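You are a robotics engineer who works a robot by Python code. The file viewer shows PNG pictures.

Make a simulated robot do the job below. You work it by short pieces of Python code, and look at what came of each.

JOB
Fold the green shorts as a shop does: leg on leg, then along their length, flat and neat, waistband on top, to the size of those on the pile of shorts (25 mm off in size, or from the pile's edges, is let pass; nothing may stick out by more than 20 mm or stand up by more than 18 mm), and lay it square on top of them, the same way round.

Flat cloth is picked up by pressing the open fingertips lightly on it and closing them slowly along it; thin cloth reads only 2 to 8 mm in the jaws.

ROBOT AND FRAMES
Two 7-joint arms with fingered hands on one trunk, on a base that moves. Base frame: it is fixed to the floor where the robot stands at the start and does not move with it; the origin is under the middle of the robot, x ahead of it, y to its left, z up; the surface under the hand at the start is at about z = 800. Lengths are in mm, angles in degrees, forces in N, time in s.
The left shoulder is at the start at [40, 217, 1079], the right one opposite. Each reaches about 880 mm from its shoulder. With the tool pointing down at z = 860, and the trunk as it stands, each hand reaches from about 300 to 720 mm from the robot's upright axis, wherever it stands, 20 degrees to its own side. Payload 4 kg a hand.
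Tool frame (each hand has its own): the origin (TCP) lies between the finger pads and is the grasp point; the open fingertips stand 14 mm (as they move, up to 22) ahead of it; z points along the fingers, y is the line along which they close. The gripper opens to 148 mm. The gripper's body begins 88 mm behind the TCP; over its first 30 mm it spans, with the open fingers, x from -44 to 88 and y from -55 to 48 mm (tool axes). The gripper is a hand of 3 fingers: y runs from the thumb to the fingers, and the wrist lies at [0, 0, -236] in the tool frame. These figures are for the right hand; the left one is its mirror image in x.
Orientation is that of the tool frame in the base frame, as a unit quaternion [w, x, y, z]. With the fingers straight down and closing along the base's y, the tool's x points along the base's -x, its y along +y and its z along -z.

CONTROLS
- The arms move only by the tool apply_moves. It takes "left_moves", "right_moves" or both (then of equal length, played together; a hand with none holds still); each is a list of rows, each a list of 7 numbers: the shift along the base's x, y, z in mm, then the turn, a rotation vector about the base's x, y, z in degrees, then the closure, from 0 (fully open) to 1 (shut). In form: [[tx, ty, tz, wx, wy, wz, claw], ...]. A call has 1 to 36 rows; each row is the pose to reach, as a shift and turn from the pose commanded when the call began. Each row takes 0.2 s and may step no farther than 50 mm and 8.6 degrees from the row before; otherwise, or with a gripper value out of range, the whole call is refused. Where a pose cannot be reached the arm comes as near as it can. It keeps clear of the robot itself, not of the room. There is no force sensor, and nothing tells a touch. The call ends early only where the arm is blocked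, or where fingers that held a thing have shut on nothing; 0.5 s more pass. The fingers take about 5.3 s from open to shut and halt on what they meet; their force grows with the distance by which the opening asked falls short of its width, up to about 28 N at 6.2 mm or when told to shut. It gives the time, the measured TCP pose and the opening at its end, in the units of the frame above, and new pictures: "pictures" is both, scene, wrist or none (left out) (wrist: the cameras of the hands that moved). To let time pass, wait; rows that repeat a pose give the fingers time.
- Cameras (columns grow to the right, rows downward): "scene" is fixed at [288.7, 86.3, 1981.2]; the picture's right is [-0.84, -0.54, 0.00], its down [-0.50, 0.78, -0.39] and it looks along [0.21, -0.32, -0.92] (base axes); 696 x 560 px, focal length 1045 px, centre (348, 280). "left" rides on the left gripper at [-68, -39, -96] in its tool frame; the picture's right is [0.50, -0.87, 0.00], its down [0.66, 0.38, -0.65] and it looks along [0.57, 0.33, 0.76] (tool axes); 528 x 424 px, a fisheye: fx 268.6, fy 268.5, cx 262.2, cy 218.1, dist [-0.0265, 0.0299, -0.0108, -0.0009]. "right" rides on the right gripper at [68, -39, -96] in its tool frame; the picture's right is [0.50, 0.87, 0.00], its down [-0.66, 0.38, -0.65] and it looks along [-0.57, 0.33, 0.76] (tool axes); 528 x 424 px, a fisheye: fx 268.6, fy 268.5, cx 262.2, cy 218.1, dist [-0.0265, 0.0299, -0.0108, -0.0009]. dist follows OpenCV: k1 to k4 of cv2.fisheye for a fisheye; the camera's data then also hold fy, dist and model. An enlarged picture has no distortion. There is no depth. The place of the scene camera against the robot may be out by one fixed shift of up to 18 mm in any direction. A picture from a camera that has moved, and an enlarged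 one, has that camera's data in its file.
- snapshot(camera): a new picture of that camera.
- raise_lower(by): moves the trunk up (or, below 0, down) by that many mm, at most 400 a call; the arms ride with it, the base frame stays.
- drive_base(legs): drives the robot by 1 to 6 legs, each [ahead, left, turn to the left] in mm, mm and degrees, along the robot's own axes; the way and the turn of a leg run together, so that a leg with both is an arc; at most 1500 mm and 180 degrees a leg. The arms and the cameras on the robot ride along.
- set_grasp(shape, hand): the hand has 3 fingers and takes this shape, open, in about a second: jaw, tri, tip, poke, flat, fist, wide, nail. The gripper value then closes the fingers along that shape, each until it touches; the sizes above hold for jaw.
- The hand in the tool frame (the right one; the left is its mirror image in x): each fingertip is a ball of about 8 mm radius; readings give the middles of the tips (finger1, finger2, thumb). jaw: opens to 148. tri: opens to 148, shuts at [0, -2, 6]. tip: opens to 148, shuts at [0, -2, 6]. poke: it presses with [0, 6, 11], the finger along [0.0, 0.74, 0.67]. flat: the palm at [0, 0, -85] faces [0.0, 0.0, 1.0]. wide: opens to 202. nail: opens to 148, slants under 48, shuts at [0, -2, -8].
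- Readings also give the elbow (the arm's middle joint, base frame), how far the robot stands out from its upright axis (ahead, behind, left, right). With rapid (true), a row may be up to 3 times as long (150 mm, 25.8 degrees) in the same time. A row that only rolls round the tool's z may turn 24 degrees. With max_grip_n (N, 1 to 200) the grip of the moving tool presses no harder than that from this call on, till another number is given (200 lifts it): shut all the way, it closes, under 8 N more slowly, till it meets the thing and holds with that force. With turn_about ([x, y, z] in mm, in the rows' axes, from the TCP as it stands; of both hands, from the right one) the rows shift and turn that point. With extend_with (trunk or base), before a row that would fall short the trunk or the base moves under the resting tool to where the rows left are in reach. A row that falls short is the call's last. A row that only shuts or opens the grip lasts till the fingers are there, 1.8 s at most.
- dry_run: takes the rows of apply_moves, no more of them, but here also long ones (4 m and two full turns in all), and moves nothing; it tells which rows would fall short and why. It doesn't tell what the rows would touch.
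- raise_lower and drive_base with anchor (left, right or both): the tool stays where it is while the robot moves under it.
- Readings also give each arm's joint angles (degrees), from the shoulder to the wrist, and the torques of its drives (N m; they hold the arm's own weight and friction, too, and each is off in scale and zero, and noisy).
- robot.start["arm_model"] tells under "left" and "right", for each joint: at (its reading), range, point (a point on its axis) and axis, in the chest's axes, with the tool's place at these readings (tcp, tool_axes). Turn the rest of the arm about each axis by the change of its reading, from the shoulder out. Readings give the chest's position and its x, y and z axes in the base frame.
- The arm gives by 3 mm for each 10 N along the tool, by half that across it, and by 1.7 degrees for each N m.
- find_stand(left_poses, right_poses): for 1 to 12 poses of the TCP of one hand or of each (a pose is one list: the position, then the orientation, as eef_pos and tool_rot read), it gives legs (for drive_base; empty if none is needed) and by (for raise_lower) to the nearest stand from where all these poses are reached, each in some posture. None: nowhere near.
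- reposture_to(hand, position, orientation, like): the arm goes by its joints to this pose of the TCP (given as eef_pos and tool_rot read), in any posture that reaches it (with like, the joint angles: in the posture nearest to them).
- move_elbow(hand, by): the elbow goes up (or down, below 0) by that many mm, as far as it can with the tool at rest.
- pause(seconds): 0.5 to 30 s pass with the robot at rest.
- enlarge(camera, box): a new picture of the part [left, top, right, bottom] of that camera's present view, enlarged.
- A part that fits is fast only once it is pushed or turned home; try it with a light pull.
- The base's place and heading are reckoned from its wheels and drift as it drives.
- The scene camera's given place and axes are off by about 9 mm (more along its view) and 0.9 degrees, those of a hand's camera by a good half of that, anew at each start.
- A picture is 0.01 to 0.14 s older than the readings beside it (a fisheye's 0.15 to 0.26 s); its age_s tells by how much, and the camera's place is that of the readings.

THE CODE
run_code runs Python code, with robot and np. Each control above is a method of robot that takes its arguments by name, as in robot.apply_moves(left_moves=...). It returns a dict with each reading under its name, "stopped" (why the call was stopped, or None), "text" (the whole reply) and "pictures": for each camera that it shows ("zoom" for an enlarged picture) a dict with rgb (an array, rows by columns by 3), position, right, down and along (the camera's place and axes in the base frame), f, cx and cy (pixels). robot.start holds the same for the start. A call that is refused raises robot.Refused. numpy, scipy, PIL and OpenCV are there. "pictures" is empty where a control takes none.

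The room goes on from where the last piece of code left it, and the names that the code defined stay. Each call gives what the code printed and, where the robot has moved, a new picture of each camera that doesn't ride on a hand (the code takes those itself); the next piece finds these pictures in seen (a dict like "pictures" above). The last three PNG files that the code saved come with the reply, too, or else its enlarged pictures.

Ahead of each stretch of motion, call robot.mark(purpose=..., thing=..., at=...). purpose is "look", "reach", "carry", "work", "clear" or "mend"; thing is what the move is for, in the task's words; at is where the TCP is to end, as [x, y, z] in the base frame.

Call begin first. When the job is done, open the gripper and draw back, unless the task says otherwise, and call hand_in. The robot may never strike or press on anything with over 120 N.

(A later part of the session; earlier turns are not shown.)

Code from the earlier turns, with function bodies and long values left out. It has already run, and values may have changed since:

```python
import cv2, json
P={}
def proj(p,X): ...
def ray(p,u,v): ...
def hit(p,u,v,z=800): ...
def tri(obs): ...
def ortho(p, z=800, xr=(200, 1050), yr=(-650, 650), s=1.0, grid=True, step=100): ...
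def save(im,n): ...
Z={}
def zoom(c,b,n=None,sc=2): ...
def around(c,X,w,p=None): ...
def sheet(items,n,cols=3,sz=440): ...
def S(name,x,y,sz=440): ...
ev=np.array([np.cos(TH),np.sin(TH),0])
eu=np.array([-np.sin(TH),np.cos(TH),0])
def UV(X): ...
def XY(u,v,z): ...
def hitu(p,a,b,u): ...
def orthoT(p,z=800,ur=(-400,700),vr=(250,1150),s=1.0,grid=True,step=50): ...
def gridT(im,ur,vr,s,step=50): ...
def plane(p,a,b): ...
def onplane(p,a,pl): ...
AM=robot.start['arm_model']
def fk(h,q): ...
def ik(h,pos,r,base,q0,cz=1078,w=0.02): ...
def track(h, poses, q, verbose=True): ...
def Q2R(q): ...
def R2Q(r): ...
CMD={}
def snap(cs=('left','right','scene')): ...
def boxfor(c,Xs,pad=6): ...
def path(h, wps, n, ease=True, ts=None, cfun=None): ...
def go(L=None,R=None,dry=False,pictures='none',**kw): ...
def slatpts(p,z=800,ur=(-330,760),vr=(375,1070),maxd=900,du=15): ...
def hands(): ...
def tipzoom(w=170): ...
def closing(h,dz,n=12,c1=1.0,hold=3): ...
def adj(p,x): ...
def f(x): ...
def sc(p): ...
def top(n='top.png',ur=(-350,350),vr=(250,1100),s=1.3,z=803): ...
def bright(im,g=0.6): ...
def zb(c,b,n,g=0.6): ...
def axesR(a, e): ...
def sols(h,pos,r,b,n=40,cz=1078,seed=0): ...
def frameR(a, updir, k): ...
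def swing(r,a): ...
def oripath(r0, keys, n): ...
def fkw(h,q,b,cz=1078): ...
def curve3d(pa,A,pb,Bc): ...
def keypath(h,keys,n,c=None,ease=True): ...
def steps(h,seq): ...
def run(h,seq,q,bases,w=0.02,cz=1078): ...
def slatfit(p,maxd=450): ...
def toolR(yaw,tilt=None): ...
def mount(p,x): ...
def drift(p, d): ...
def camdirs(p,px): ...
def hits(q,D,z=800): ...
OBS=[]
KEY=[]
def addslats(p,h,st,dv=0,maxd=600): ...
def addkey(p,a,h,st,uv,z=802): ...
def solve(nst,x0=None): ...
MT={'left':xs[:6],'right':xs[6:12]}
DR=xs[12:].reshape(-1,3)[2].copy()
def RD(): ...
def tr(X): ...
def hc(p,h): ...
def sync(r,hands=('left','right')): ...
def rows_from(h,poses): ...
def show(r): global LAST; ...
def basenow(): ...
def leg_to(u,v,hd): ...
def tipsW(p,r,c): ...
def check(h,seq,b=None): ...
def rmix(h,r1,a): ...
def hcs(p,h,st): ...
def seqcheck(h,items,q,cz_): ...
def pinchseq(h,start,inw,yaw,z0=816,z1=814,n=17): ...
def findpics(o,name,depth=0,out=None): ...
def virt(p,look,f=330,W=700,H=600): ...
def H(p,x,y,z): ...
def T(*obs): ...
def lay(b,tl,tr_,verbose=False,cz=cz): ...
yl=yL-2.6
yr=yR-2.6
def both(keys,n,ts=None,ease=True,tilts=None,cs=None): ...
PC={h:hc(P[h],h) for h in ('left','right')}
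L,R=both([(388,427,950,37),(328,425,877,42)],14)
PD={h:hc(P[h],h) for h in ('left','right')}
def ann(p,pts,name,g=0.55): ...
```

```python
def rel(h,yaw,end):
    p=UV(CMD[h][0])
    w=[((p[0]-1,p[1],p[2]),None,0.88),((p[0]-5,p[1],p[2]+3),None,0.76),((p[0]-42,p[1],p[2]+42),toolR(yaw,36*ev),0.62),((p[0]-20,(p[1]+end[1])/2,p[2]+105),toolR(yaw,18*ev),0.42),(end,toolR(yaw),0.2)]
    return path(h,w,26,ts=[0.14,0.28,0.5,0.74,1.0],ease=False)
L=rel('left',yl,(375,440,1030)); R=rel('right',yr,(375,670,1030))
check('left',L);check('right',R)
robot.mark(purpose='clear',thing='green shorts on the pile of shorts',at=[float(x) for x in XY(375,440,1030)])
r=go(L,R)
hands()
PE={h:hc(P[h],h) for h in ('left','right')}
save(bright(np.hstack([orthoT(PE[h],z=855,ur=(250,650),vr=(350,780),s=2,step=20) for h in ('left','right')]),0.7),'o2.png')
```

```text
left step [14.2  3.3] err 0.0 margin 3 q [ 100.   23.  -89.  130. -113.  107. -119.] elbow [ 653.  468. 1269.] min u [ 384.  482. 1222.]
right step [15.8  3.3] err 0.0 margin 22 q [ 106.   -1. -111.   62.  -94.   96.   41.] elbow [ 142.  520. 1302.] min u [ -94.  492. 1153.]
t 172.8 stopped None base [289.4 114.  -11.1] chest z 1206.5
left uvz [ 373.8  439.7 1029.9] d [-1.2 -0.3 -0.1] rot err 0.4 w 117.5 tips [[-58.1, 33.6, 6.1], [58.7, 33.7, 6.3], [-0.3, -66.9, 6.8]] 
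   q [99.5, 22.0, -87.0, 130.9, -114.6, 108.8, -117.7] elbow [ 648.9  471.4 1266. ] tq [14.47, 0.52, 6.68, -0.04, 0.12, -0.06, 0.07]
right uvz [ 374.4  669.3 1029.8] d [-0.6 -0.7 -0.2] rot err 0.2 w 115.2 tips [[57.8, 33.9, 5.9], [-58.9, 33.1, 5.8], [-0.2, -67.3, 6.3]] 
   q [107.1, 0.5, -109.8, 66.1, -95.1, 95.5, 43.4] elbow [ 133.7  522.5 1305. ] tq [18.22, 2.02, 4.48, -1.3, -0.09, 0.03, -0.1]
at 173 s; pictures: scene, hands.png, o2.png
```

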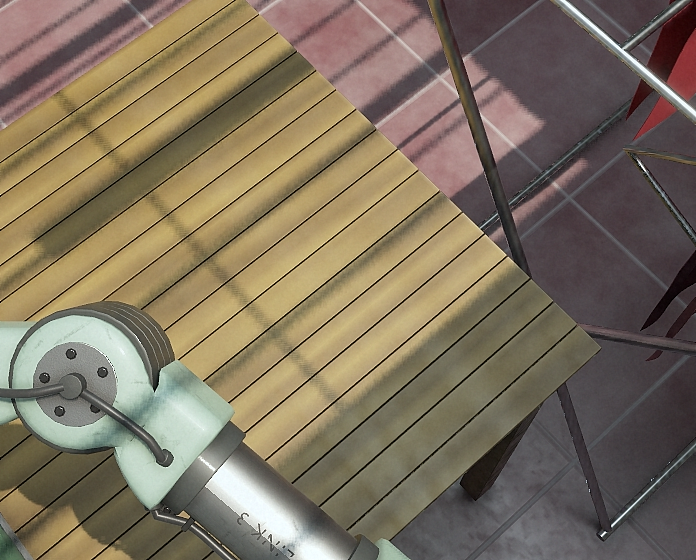

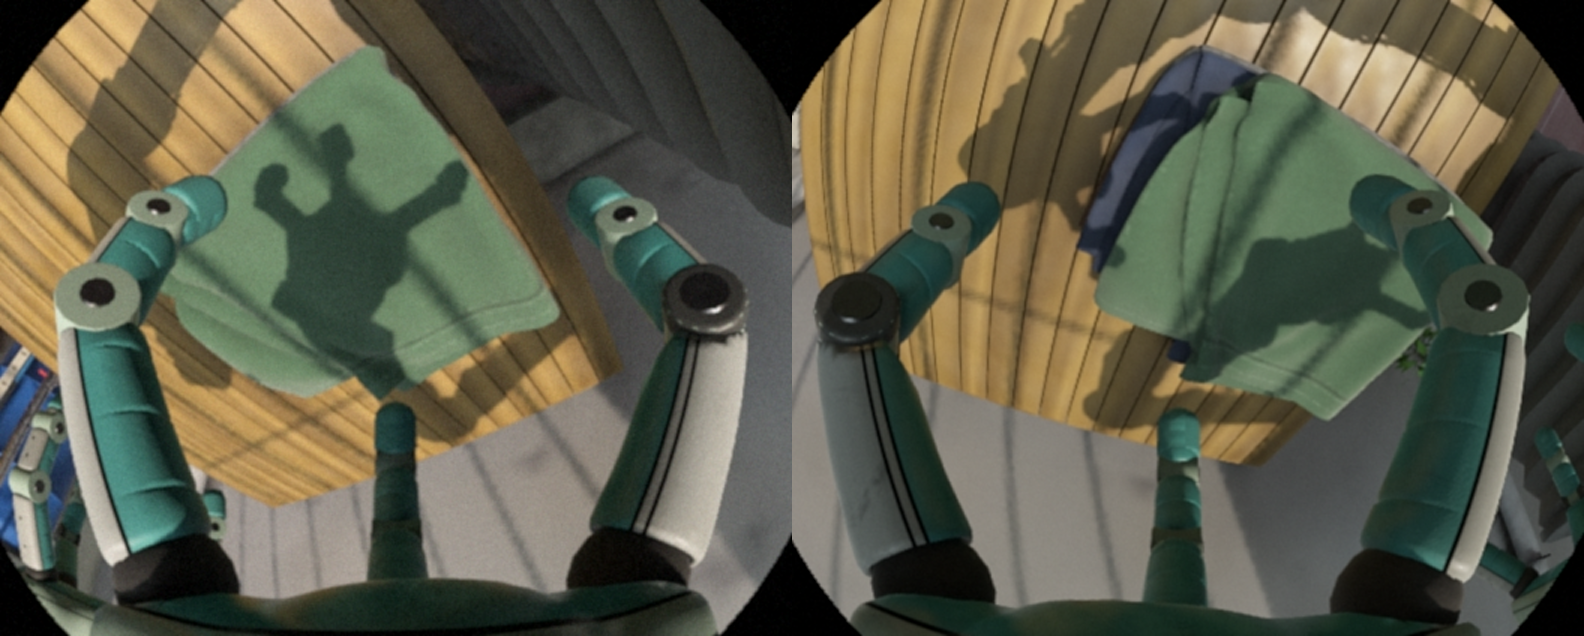

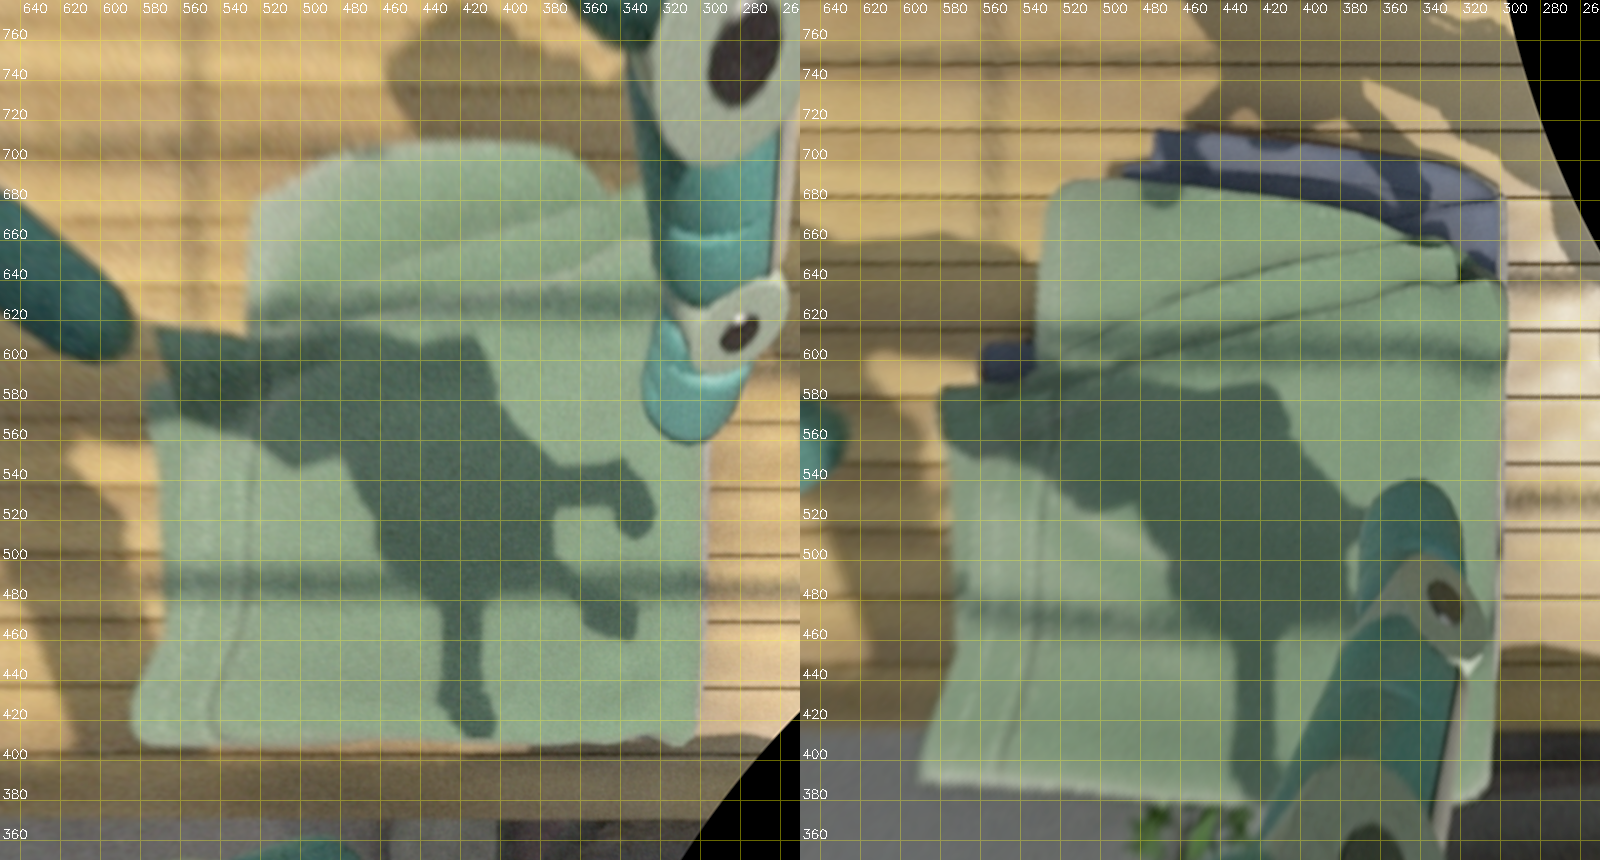

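```python
zb('right',[170,20,340,190],'r1',0.75)
zb('right',[180,140,380,300],'r2',0.75)
zb('left',[90,130,290,290],'l1',0.75)
```

```text
at 173 s; pictures: zr1.png, zr2.png, zl1.png
```

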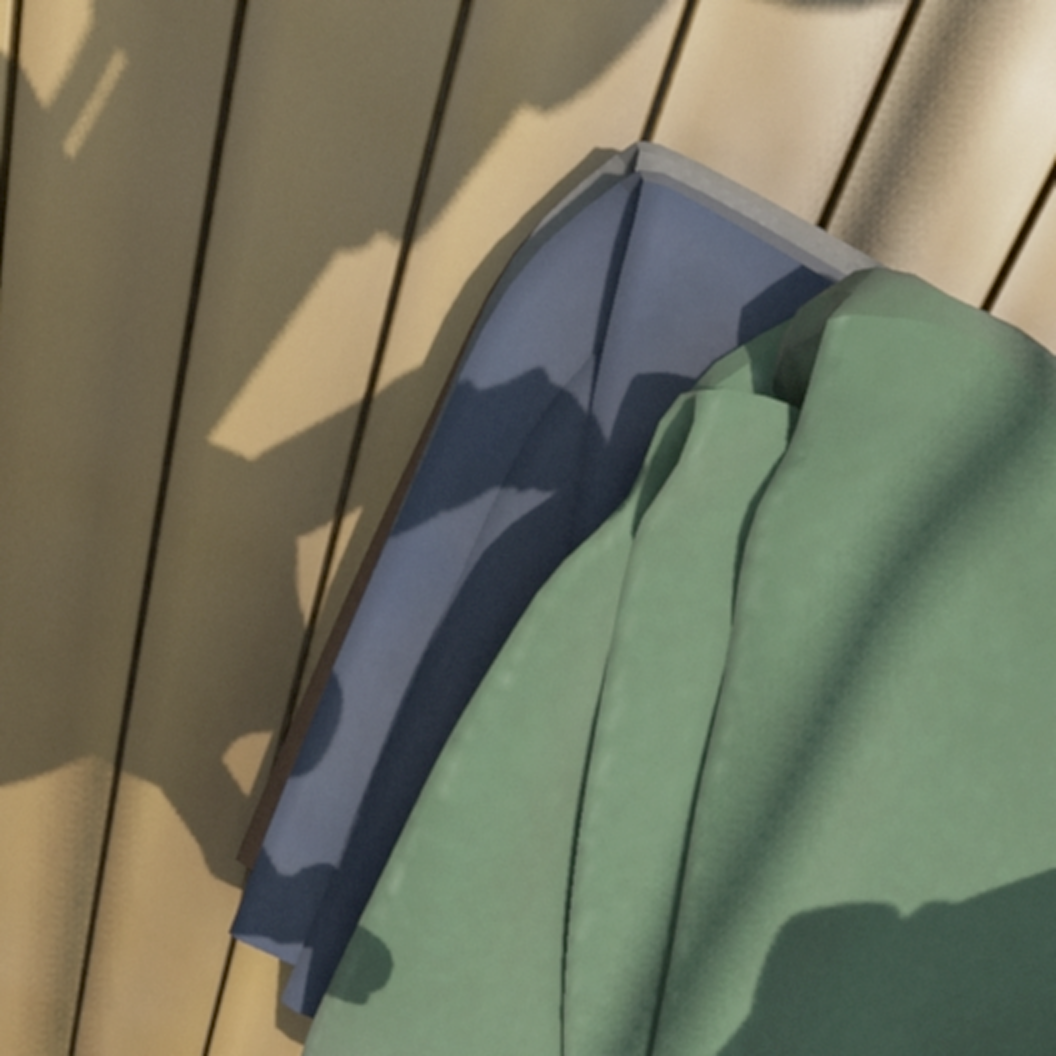

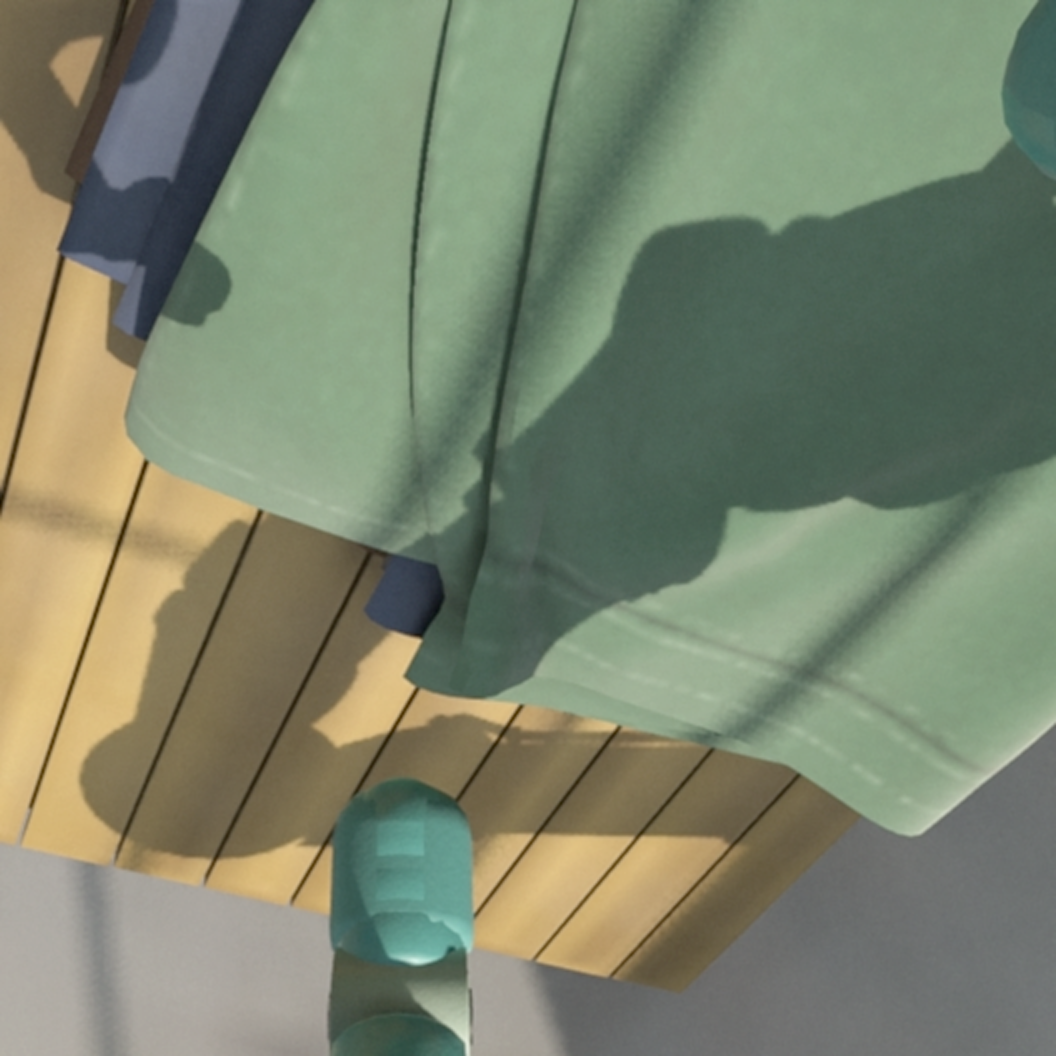

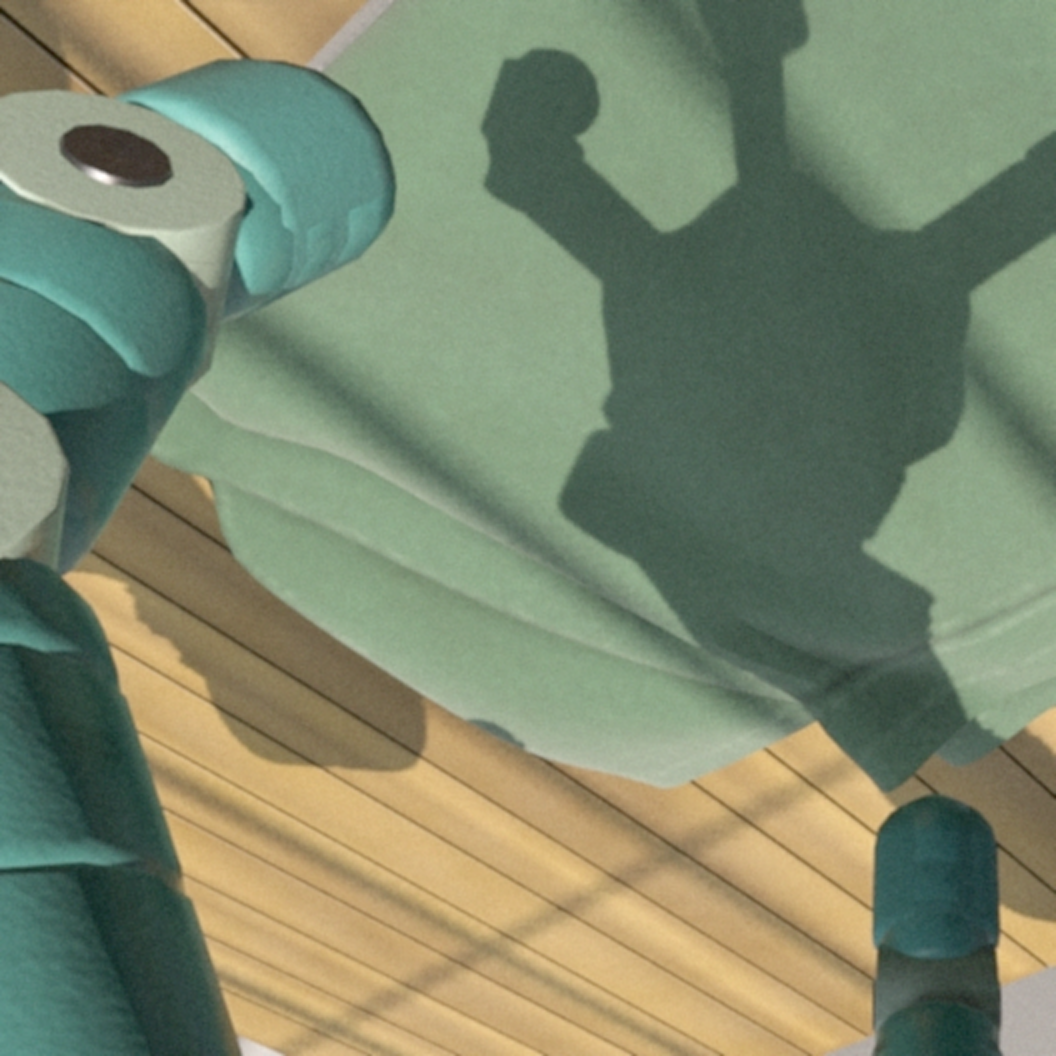

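```python
zb('left',[190,10,340,160],'l2',0.75)
zb('left',[240,120,400,280],'l3',0.75)
zb('right',[330,70,490,290],'r3',0.75)
```

```text
at 173 s; pictures: zl2.png, zl3.png, zr3.png
```

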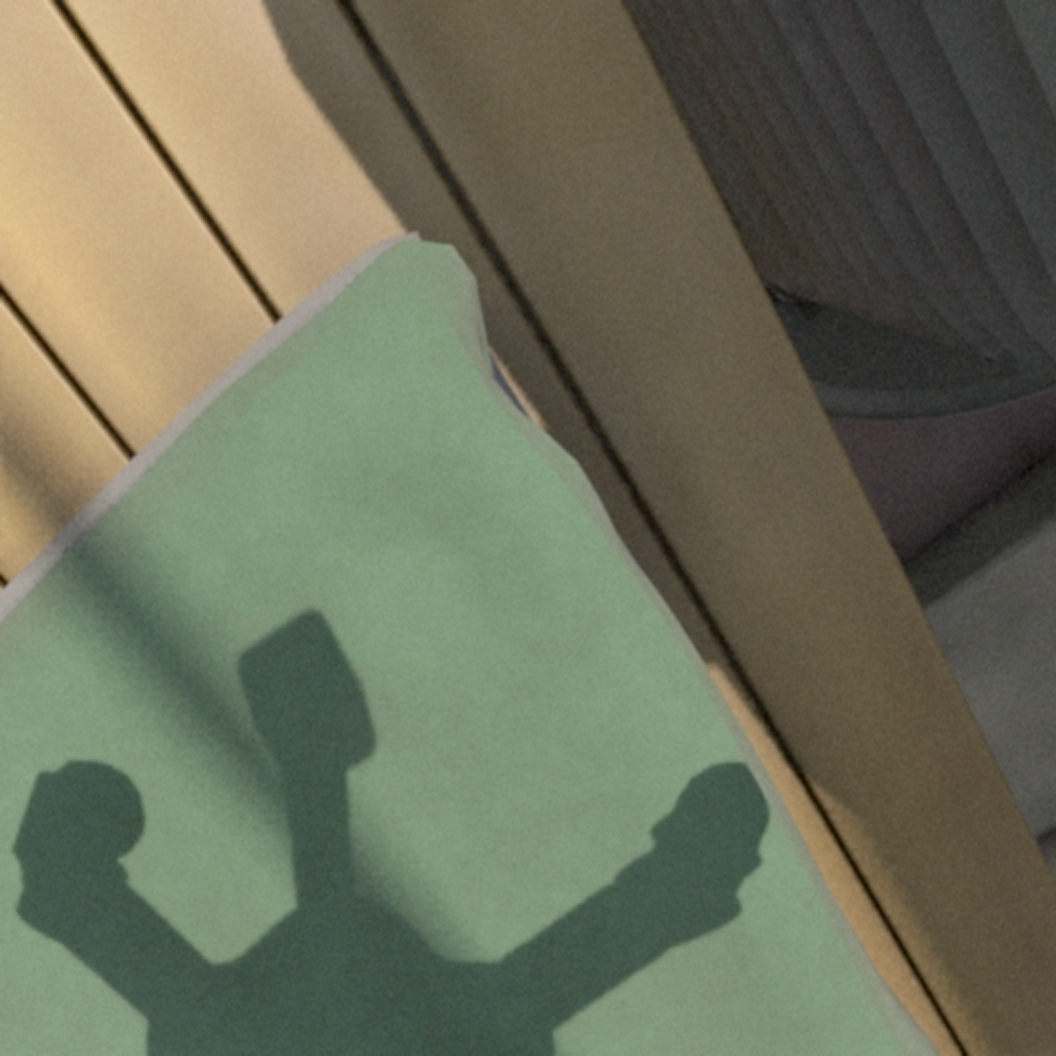

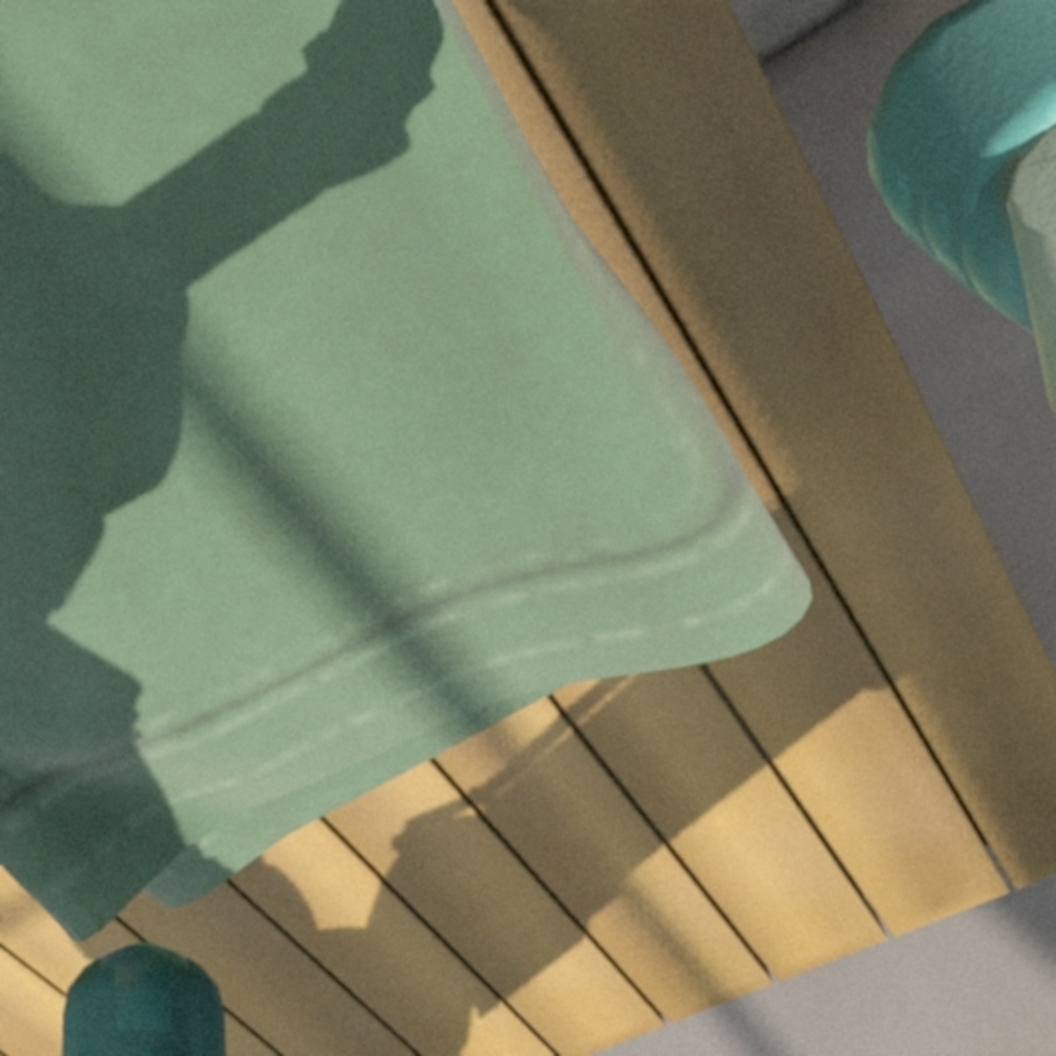

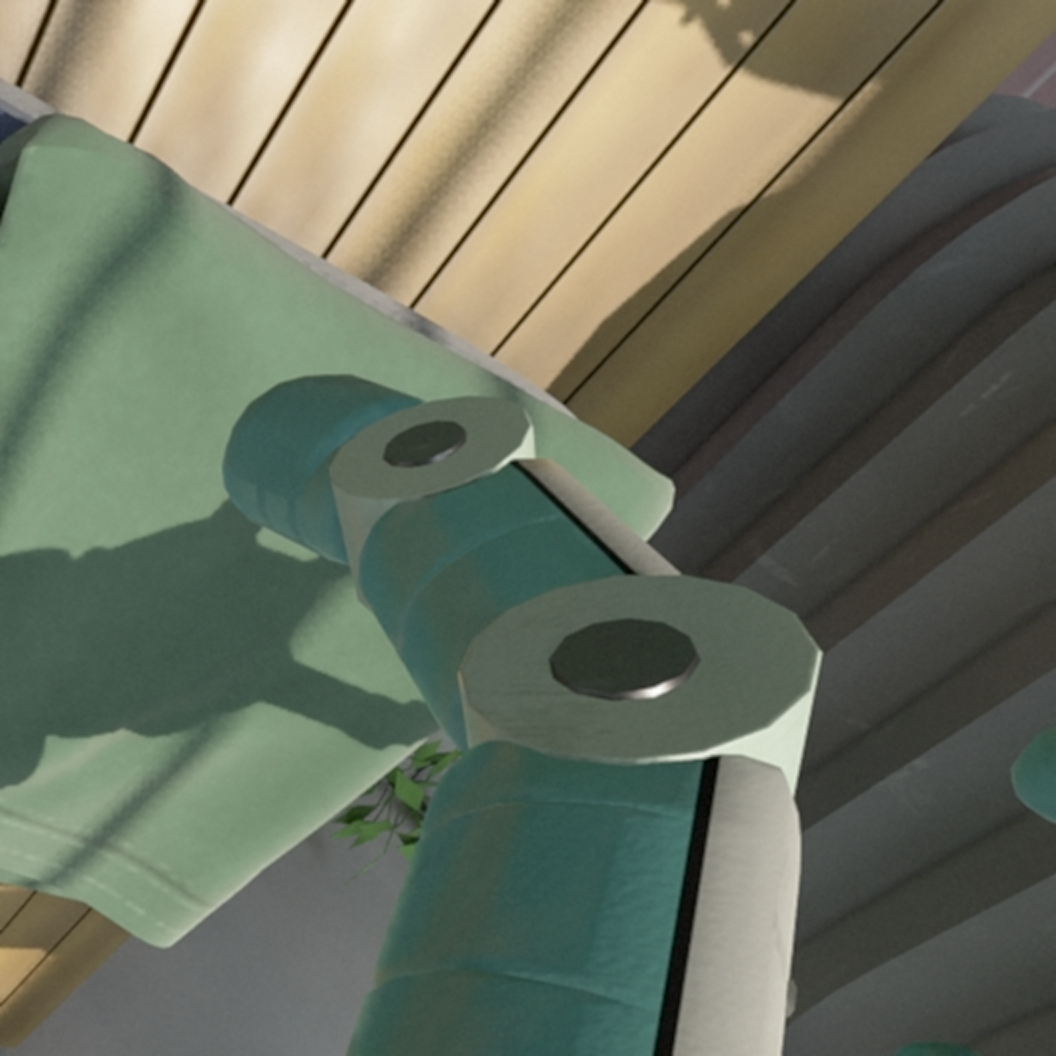

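```python
print(len(OBS),[(o[1],o[2],len(o[4])) for o in OBS],len(KEY)); print(MT,DR)
snap(('left','right'))
RAWE={h:P[h] for h in ('left','right')}
for h in RAWE: slatfit(hc(P[h],h),maxd=600)
save(bright(np.vstack([orthoT(hc(P[h],h),z=800,ur=(200,880),vr=(340,1100),s=1.1,step=40) for h in ('left','right')]).transpose(0,1,2),0.7),'o2.png')
```

```text
8 [('left', 0, 89), ('right', 0, 50), ('left', 1, 110), ('right', 1, 35), ('left', 1, 80), ('right', 1, 65), ('left', 2, 114), ('right', 2, 93)] 9
{'left': array([-4.8,  1.9,  1. , -0.2, -0. ,  0.4]), 'right': array([ 6.2,  1.6,  1.5,  0.2, -0.6,  0.9])} [2.5 1.4 1.1]
n 204 dv -2.7 dpitch -0.03 slope 2.6 at u 305 v 562
n 465 dv -7.6 dpitch -0.09 slope 1.7 at u 478 v 734
at 173 s; pictures: o2.png
```

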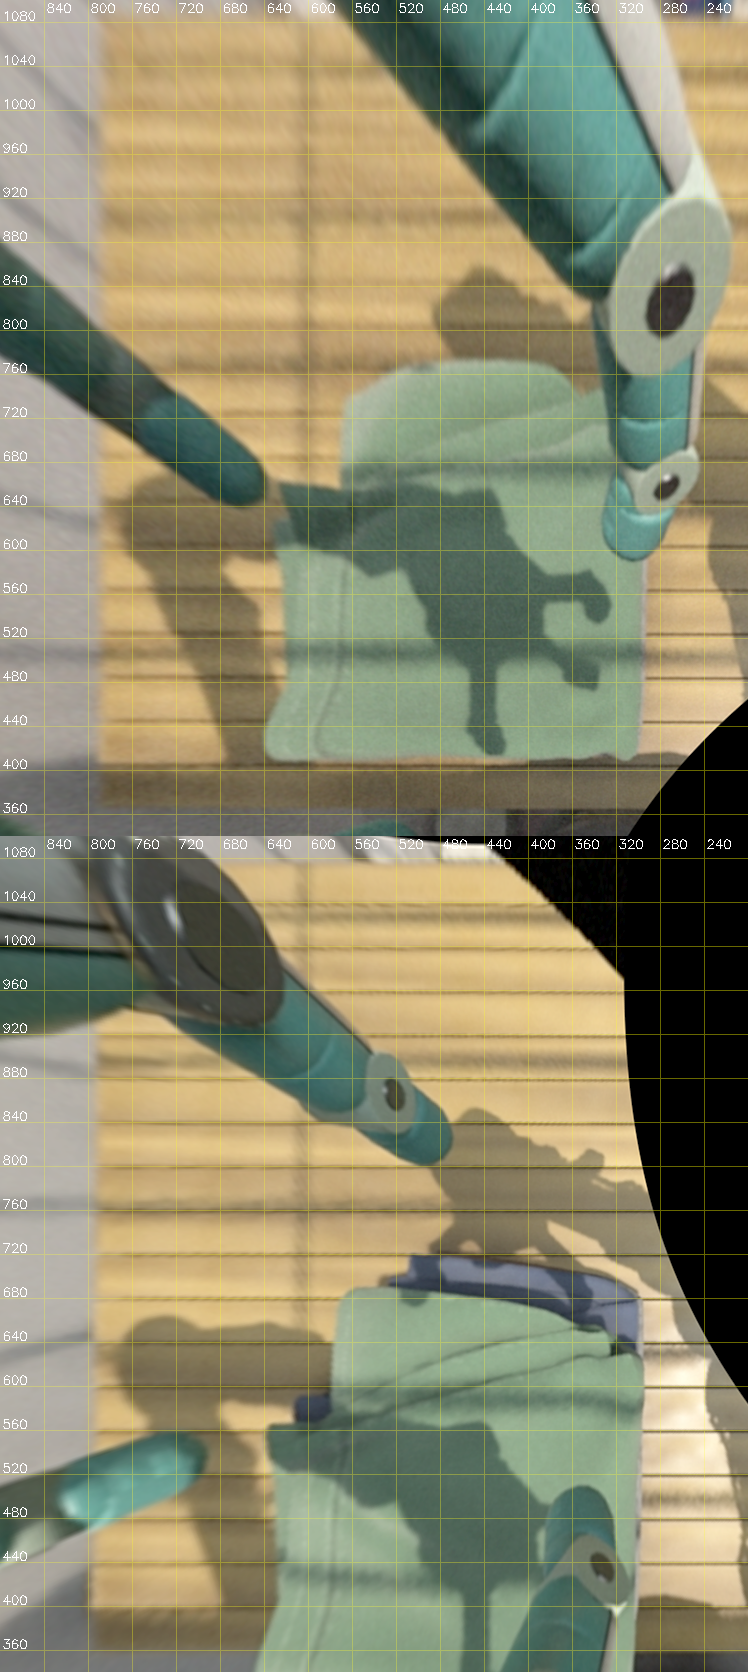

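```python
DV={'left':2.7,'right':7.6}
def hcc(p,h):
    q=hc(p,h); q['position']=q['position']+DV[h]*ev; return q
C={k:hcc(Z[k],'left' if k[0]=='l' else 'right') for k in ('l1','l2','l3','r1','r2','r3')}
def T2(name,*obs):
    X,e=tri([(C[k],x/2,y/2) for k,x,y in obs]); print(name,np.round(UV(X)),e); return UV(X)
T2('near fold corner',('l2',472,280),('r3',672,508))
T2('near fold corner2',('l2',452,246),('r3',673,485))
T2('near waist corner',('l3',808,595),('r2',918,835))
T2('upper far waist corner',('l1',890,792),('r2',470,625))
T2('upper far waist corner b',('l1',890,792),('r2',462,640))
T2('lower far waist corner',('l1',960,765),('r2',405,678))
T2('leg far corner',('l1',665,787),('r2',127,420))
T2('leg far corner b',('l1',690,782),('r2',140,452))
T2('shadow tip on leg edge a',('l1',470,722),('r2',195,243))
T2('shadow tip on leg edge b',('l1',525,748),('r2',163,318))
T2('shadow 1',('l1',560,503),('r2',655,232))
T2('shadow 2',('l1',608,428),('r2',773,236))
T2('shadow 3',('l1',865,543),('r2',730,508))
T2('shadow 4',('l1',908,467),('r2',848,498))
T2('shadow 5',('l3',188,290),('r3',268,703))
T2('shadow 6',('l1',665,233),('r3',258,535))
T2('waist seam/shadow',('l3',138,745),('r2',618,603))
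T2('inner fold notch',('l1',212,478),('r1',633,535))
```

```text
near fold corner [313. 409. 873.] [1.3, 1.3]
near fold corner2 [308. 410. 867.] [1.5, 1.5]
near waist corner [572. 411. 866.] [3.5, 3.5]
upper far waist corner [537. 593. 883.] [8.3, 8.3]
upper far waist corner b [540. 594. 883.] [6.0, 6.0]
lower far waist corner [582. 592. 853.] [0.6, 0.6]
leg far corner [531. 696. 841.] [3.3, 3.3]
leg far corner b [539. 690. 838.] [0.9, 0.9]
shadow tip on leg edge a [450. 694. 870.] [0.2, 0.2]
shadow tip on leg edge b [473. 695. 866.] [1.2, 1.2]
shadow 1 [408. 601. 870.] [1.3, 1.3]
shadow 2 [401. 575. 866.] [1.5, 1.5]
shadow 3 [471. 544. 869.] [1.6, 1.6]
shadow 4 [457. 518. 869.] [1.3, 1.3]
shadow 5 [425. 474. 871.] [0.8, 0.8]
shadow 6 [370. 522. 867.] [0.6, 0.6]
waist seam/shadow [515. 554. 867.] [1.0, 1.0]
inner fold notch [347. 668. 872.] [3.0, 3.0]
at 173 s; pictures: none, as the robot has not moved
```

```python
C['low']=hcc(Z['r'],'right'); C['lowl']=hcc(Z['l'],'left')
T2('pile outer leg corner',('low',88,622),('r1',231,934))
T2('pile 2nd leg corner',('low',176,680),('r1',282,1003))
T2('pile fold far corner',('low',207,196),('r1',640,178))
T2('pile junction',('low',243,378),('r1',597,352))
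T2('pile legs crossing',('low',168,655),('r1',298,963))
# outlines from the right camera at likely heights
def Hh(k,x,y,z): return np.round(UV(hit(C[k],x/2,y/2,z)))
print('I1 edge',[Hh('r1',*a,868).tolist() for a in [(633,505),(540,590),(450,745),(365,915),(305,1050)]])
print('I2 edge',[Hh('r1',*a,868).tolist() for a in [(695,392),(633,535),(597,720),(565,950)]])
print('T edge',[Hh('r1',*a,872).tolist() for a in [(878,268),(828,318),(795,425),(735,600),(690,830),(648,1050)]])
print('pile waist corner',Hh('r2',366,610,846),Hh('r2',388,557,846))
```

```text
pile outer leg corner [486. 725. 834.] [0.7, 0.7]
pile 2nd leg corner [500. 706. 837.] [0.6, 0.6]
pile fold far corner [302. 688. 837.] [1.8, 1.8]
pile junction [329. 685. 838.] [1.6, 1.6]
pile legs crossing [487. 706. 835.] [0.9, 0.9]
I1 edge [[346.0, 670.0, 868.0], [366.0, 681.0, 868.0], [402.0, 687.0, 868.0], [448.0, 693.0, 868.0], [491.0, 697.0, 868.0]]
I2 edge [[325.0, 667.0, 868.0], [351.0, 668.0, 868.0], [386.0, 660.0, 868.0], [439.0, 646.0, 868.0]]
T edge [[298.0, 646.0, 872.0], [307.0, 651.0, 872.0], [323.0, 648.0, 872.0], [353.0, 645.0, 872.0], [399.0, 633.0, 872.0], [456.0, 617.0, 872.0]]
pile waist corner [566. 612. 846.] [543. 613. 846.]
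at 173 s; pictures: none, as the robot has not moved
```

```python
c33=1-(33-8)/74
R=path('right',[((405,745,960),None,0.45),((425,775,865),toolR(yr-8),c33)],14)
check('right',R)
go(None,R,dry=True)
print(np.round(tipsW(*R[-1])))
```

```text
right step [17.5  1.5] err 38.8 margin 2 q [  81.  -21. -111.   11.  -99.   84.   27.] elbow [ 257.  485. 1148.] min u [ 150.  520. 1294.]
right hand would fall short: row 7, 8, 9, 10, 11, 12, 13, 14 (row 7: the arm is stretched; short by 10.0 mm and 0.0 degrees; no clear posture reaches the last pose from here; it does with the base 71.0 mm ahead and 71.0 to the left and the trunk moved by -150.0; it does with the tool turned by [7.0, -29.0, 0.0] degrees about the base axes; with extend_with the robot looks for a place from which the rows are in reach)
right fingertips at the last pose, as now bent (base frame): [[805.0, 159.0, 858.0], [867.0, 257.0, 859.0], [921.0, 155.0, 859.0]]
[[402. 752. 859.]
 [457. 766. 859.]
 [416. 807. 859.]]
at 173 s; pictures: scene
```

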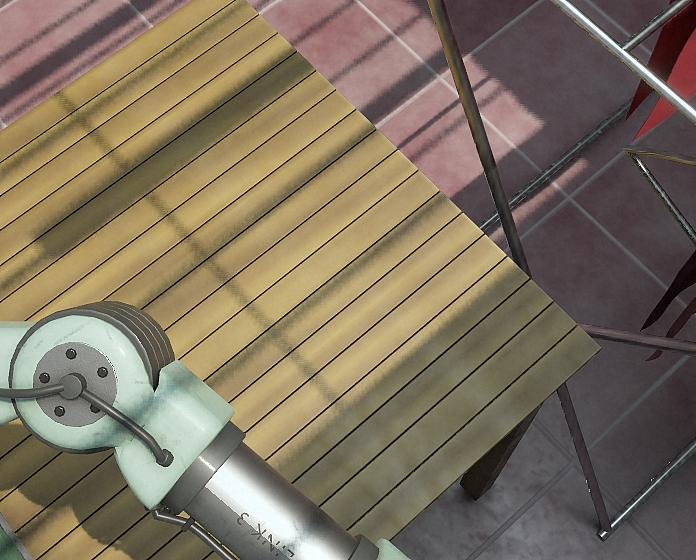

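```python
print(np.array(AM['left']['range']).tolist())
for tgt,tl,yw in [((265,780,875),40,yr-8),((250,790,875),40,yr-12),((240,770,875),40,yr-10),((230,800,875),35,yr-15)]:
    R=path('right',[((300,730,970),toolR(yr-4,15*ev),0.3),(tgt,toolR(yw,tl*ev),0.3)],14)
    check('right',R); p,r_,c=R[-1]; print(tgt,'cam',np.round(UV(p+r_.apply([68,-39,-96]))),np.round(tipsW(p,r_,c)).tolist())
for yw in (-52.7,):
  for tl in (0,12,20):
    L=path('left',[((440,600,960),toolR(yw-20,-tl*0.6*eu),0.5),((458,684,862),toolR(yw,-tl*eu),c33),((443,705,862),toolR(yw+3.5,-tl*eu),c33)],24)
    check('left',L); print(np.round(tipsW(*L[-1])).tolist())
```

```text
[[-66.0, 170.0], [-23.0, 147.0], [-147.0, 147.0], [2.0, 144.0], [-164.0, 164.0], [-164.0, 164.0], [-172.0, 172.0]]
right step [19.   4.1] err 0.0 margin 23 q [ 75.  18. -89.  38. -77.  75.   6.] elbow [  23.  524. 1120.] min u [  11.  530. 1163.]
(265, 780, 875) cam [145. 800. 900.] [[236.0, 738.0, 843.0], [313.0, 765.0, 908.0], [257.0, 838.0, 860.0]]
right step [20.3  4.1] err 0.0 margin 23 q [ 76.  15. -89.  30. -76.  80.   3.] elbow [  36.  526. 1121.] min u [  12.  530. 1160.]
(250, 790, 875) cam [129. 805. 899.] [[224.0, 745.0, 845.0], [299.0, 779.0, 908.0], [239.0, 847.0, 858.0]]
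right step [19.9  4.1] err 0.0 margin 23 q [ 75.  23. -89.  45. -77.  74.  10.] elbow [ -11.  517. 1121.] min u [ -12.  519. 1132.]
(240, 770, 875) cam [120. 787. 899.] [[213.0, 726.0, 844.0], [288.0, 757.0, 908.0], [230.0, 827.0, 859.0]]
right step [22.   3.5] err 0.0 margin 18 q [ 78.  12. -93.  20. -78.  85.   1.] elbow [  61.  530. 1130.] min u [  18.  532. 1179.]
(230, 800, 875) cam [111. 811. 909.] [[203.0, 753.0, 849.0], [282.0, 792.0, 904.0], [215.0, 855.0, 857.0]]
left step [20.2  3.5] err 0.0 margin 15 q [  80.   16.  -93.   63. -125.   97. -110.] elbow [ 607.  484. 1146.] min u [ 607.  484. 1146.]
[[473.0, 690.0, 856.0], [441.0, 738.0, 856.0], [415.0, 687.0, 856.0]]
left step [20.2  3.6] err 0.0 margin 15 q [  77.   22.  -90.   80. -137.   91.  -95.] elbow [ 646.  468. 1132.] min u [ 646.  468. 1132.]
[[473.0, 692.0, 853.0], [441.0, 738.0, 863.0], [415.0, 688.0, 852.0]]
left step [20.2  3.7] err 0.0 margin 15 q [  75.   25.  -90.   88. -147.   88.  -87.] elbow [ 664.  457. 1121.] min u [ 658.  467. 1263.]
[[473.0, 693.0, 851.0], [441.0, 738.0, 868.0], [415.0, 690.0, 850.0]]
at 173 s; pictures: none, as the robot has not moved
```

```python
R=path('right',[((300,730,970),toolR(yr-4,15*ev),0.2),((255,775,875),toolR(yr-10,40*ev),0.15)],13)
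check('right',R); print(np.round(tipsW(*R[-1])))
robot.mark(purpose='look',thing='far edge of the folded green shorts',at=[float(x) for x in XY(255,775,875)])
r=go(None,R)
hands()
p=hcc(P['right'],'right')
px=proj(p,np.array([XY(300,650,860),XY(540,700,840),XY(450,690,880)])); print(px)
x0,y0=px.min(0)-25; x1,y1=px.max(0)+25
zb('right',[x0,y0,x1,y1],'r4',0.6)
```

```text
right step [20.8  4.4] err 0.0 margin 23 q [ 75.  20. -89.  42. -77.  74.   9.] elbow [   7.  521. 1120.] min u [   2.  526. 1148.]
[[222. 723. 839.]
 [312. 759. 915.]
 [243. 843. 857.]]
t 176.7 stopped None base [289.4 114.  -11.1] chest z 1206.5
left uvz [ 372.6  439.7 1030.1] d [-2.4 -0.3  0.1] rot err 0.4 w 117.5 tips [[-58.1, 33.6, 6.1], [58.7, 33.7, 6.3], [-0.3, -66.9, 6.8]] 
   q [99.5, 22.0, -87.0, 130.9, -114.6, 108.8, -117.7] elbow [ 648.9  471.4 1266. ] tq [14.85, 1.28, 6.9, 0.2, 0.01, -0.08, 0.02]
right uvz [253.5 773.9 874.6] d [-1.5 -1.1 -0.4] rot err 0.3 w 124.0 tips [[61.2, 35.9, 6.1], [-60.5, 36.4, 5.8], [0.7, -71.1, 5.9]] 
   q [75.8, 23.2, -89.3, 48.1, -77.4, 71.8, 12.8] elbow [  -8.3  519.4 1122. ] tq [20.14, 1.46, 4.13, 0.88, 0.37, 0.01, -0.1]
[[411.  229.2]
 [283.3 229.7]
 [304.3 254.6]]
at 177 s; pictures: scene, hands.png, zr4.png
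```

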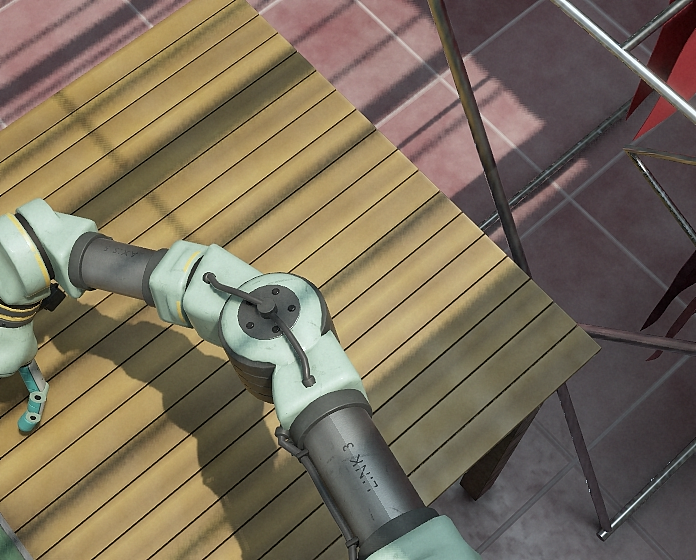

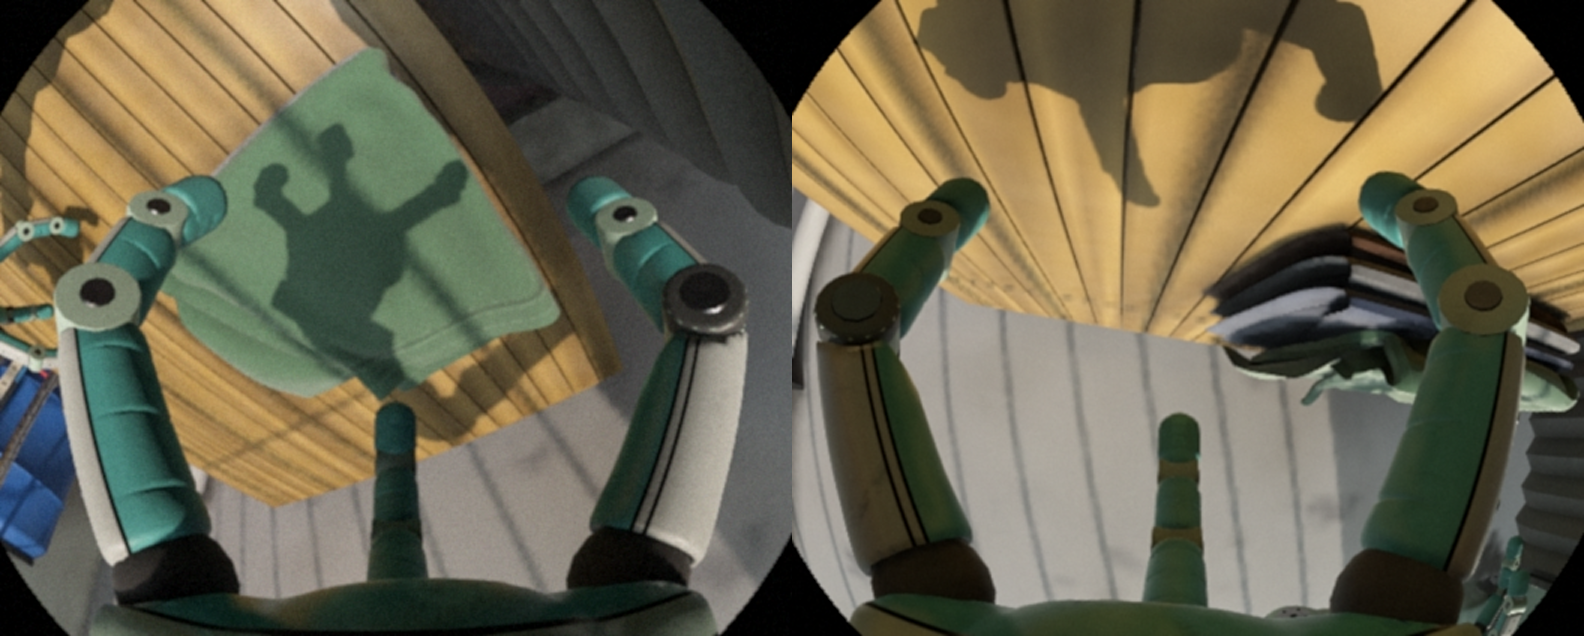

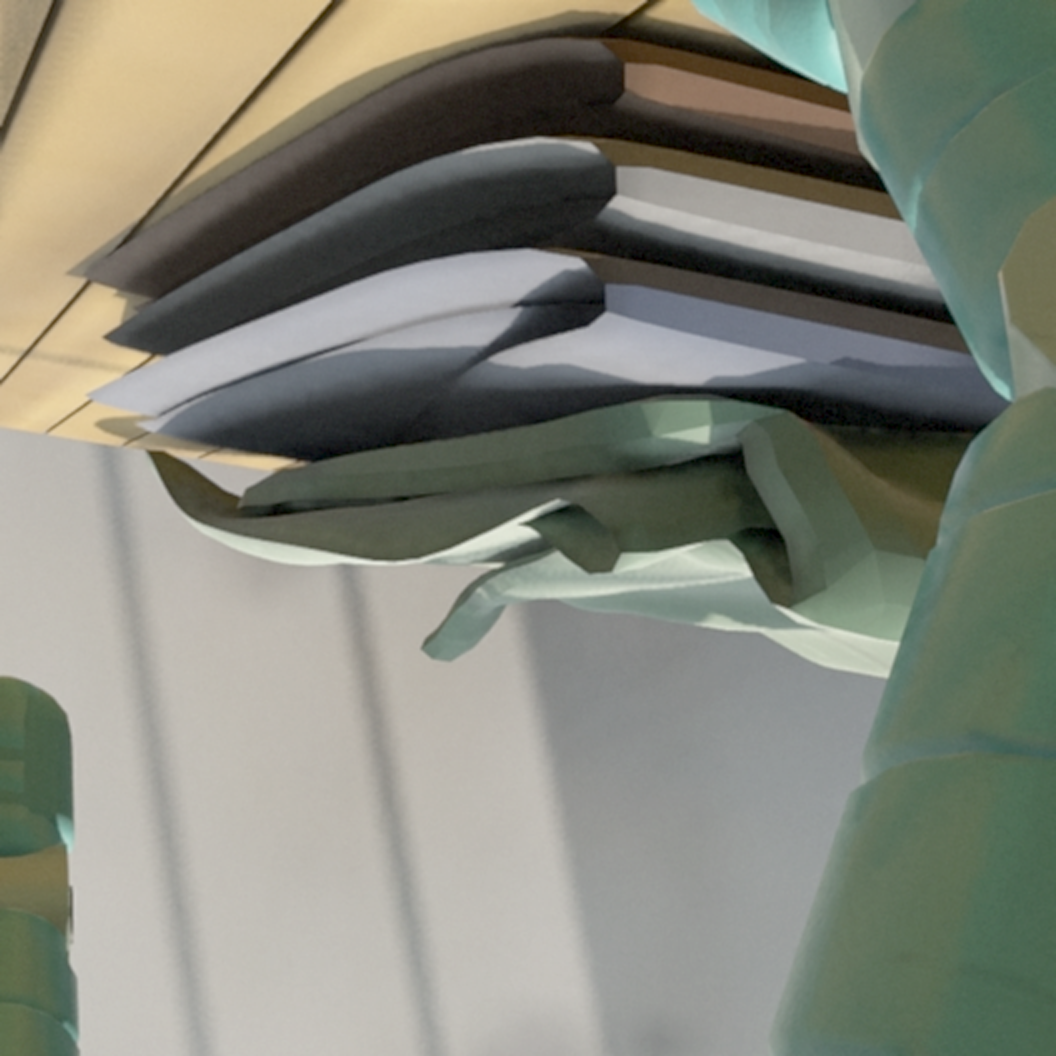

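```python
C['r4']=hcc(Z['r4'],'right')
def Hv(k,x,y,v=None,u=None):
    p=C[k]; d=ray(p,x/2,y/2); c=p['position']
    t=(v-c@ev)/(d@ev) if v is not None else (u-c@eu)/(d@eu)
    return np.round(UV(c+t*d))
T2('pile fold far corner',('r4',603,300),('r1',640,178))
T2('pile outer leg corner',('r4',90,398),('r1',231,934))
T2('leg far corner',('r4',148,452),('r2',135,445))
T2('upper waist corner',('r4',425,648),('l1',890,792))
T2('upper waist corner',('r4',445,660),('l1',890,792))
T2('inner fold',('r4',600,572),('r1',695,392))
T2('inner fold under',('r4',560,503),('r1',640,475))
T2('outer loop top',('r4',785,605),('r1',800,420))
T2('outer loop end',('r4',745,440),('r1',810,305))
T2('B corner',('r4',660,400),('r1',700,380))
print('B end',Hv('r4',240,505,u=470),Hv('r4',240,505,u=490),Hv('r4',240,505,u=450))
print('I1 edge',Hv('r4',380,562,v=685),Hv('r4',250,550,v=693))
print('near top',Hv('r4',880,675,v=560),Hv('r4',880,675,v=500),Hv('r4',880,675,u=330))
def upright(p,look,f,W=1400,Hh_=600):
    look=np.array(look,float)-p['position']; look/=np.linalg.norm(look); rt=np.cross(look,[0,0,1]); rt/=np.linalg.norm(rt); dn=np.cross(look,rt)
    x,y=np.meshgrid(np.arange(W)-W/2,np.arange(Hh_)-Hh_/2)
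    X=np.array(p['position'])+1000*(look+x[...,None]/f*rt+y[...,None]/f*dn)
    uv=proj(p,X).astype(np.float32)
    return cv2.remap(p['rgb'],uv[...,0],uv[...,1],cv2.INTER_CUBIC)
p5=hcc(zoom('right',[400,170,528,310]),'right'); C['r5']=p5
save(bright(np.vstack([upright(C['r4'],XY(380,670,855),2100),upright(p5,XY(305,520,855),2100)]),0.6),'up.png')
```

```text
pile fold far corner [302. 687. 844.] [0.6, 0.6]
pile outer leg corner [484. 724. 837.] [0.1, 0.1]
leg far corner [534. 693. 842.] [1.3, 1.3]
upper waist corner [544. 593. 889.] [1.0, 1.0]
upper waist corner [539. 589. 893.] [0.0, 0.0]
inner fold [325. 670. 880.] [1.8, 1.8]
inner fold under [341. 670. 868.] [0.2, 0.2]
outer loop top [320. 648. 881.] [2.6, 2.6]
outer loop end [309. 655. 859.] [3.9, 3.9]
B corner [325. 664. 852.] [0.4, 0.4]
B end [470. 684. 861.] [490. 677. 859.] [450. 690. 864.]
I1 edge [377. 685. 879.] [430. 693. 876.]
near top [397. 560. 886.] [465. 500. 882.] [330. 619. 889.]
at 177 s; pictures: up.png
```

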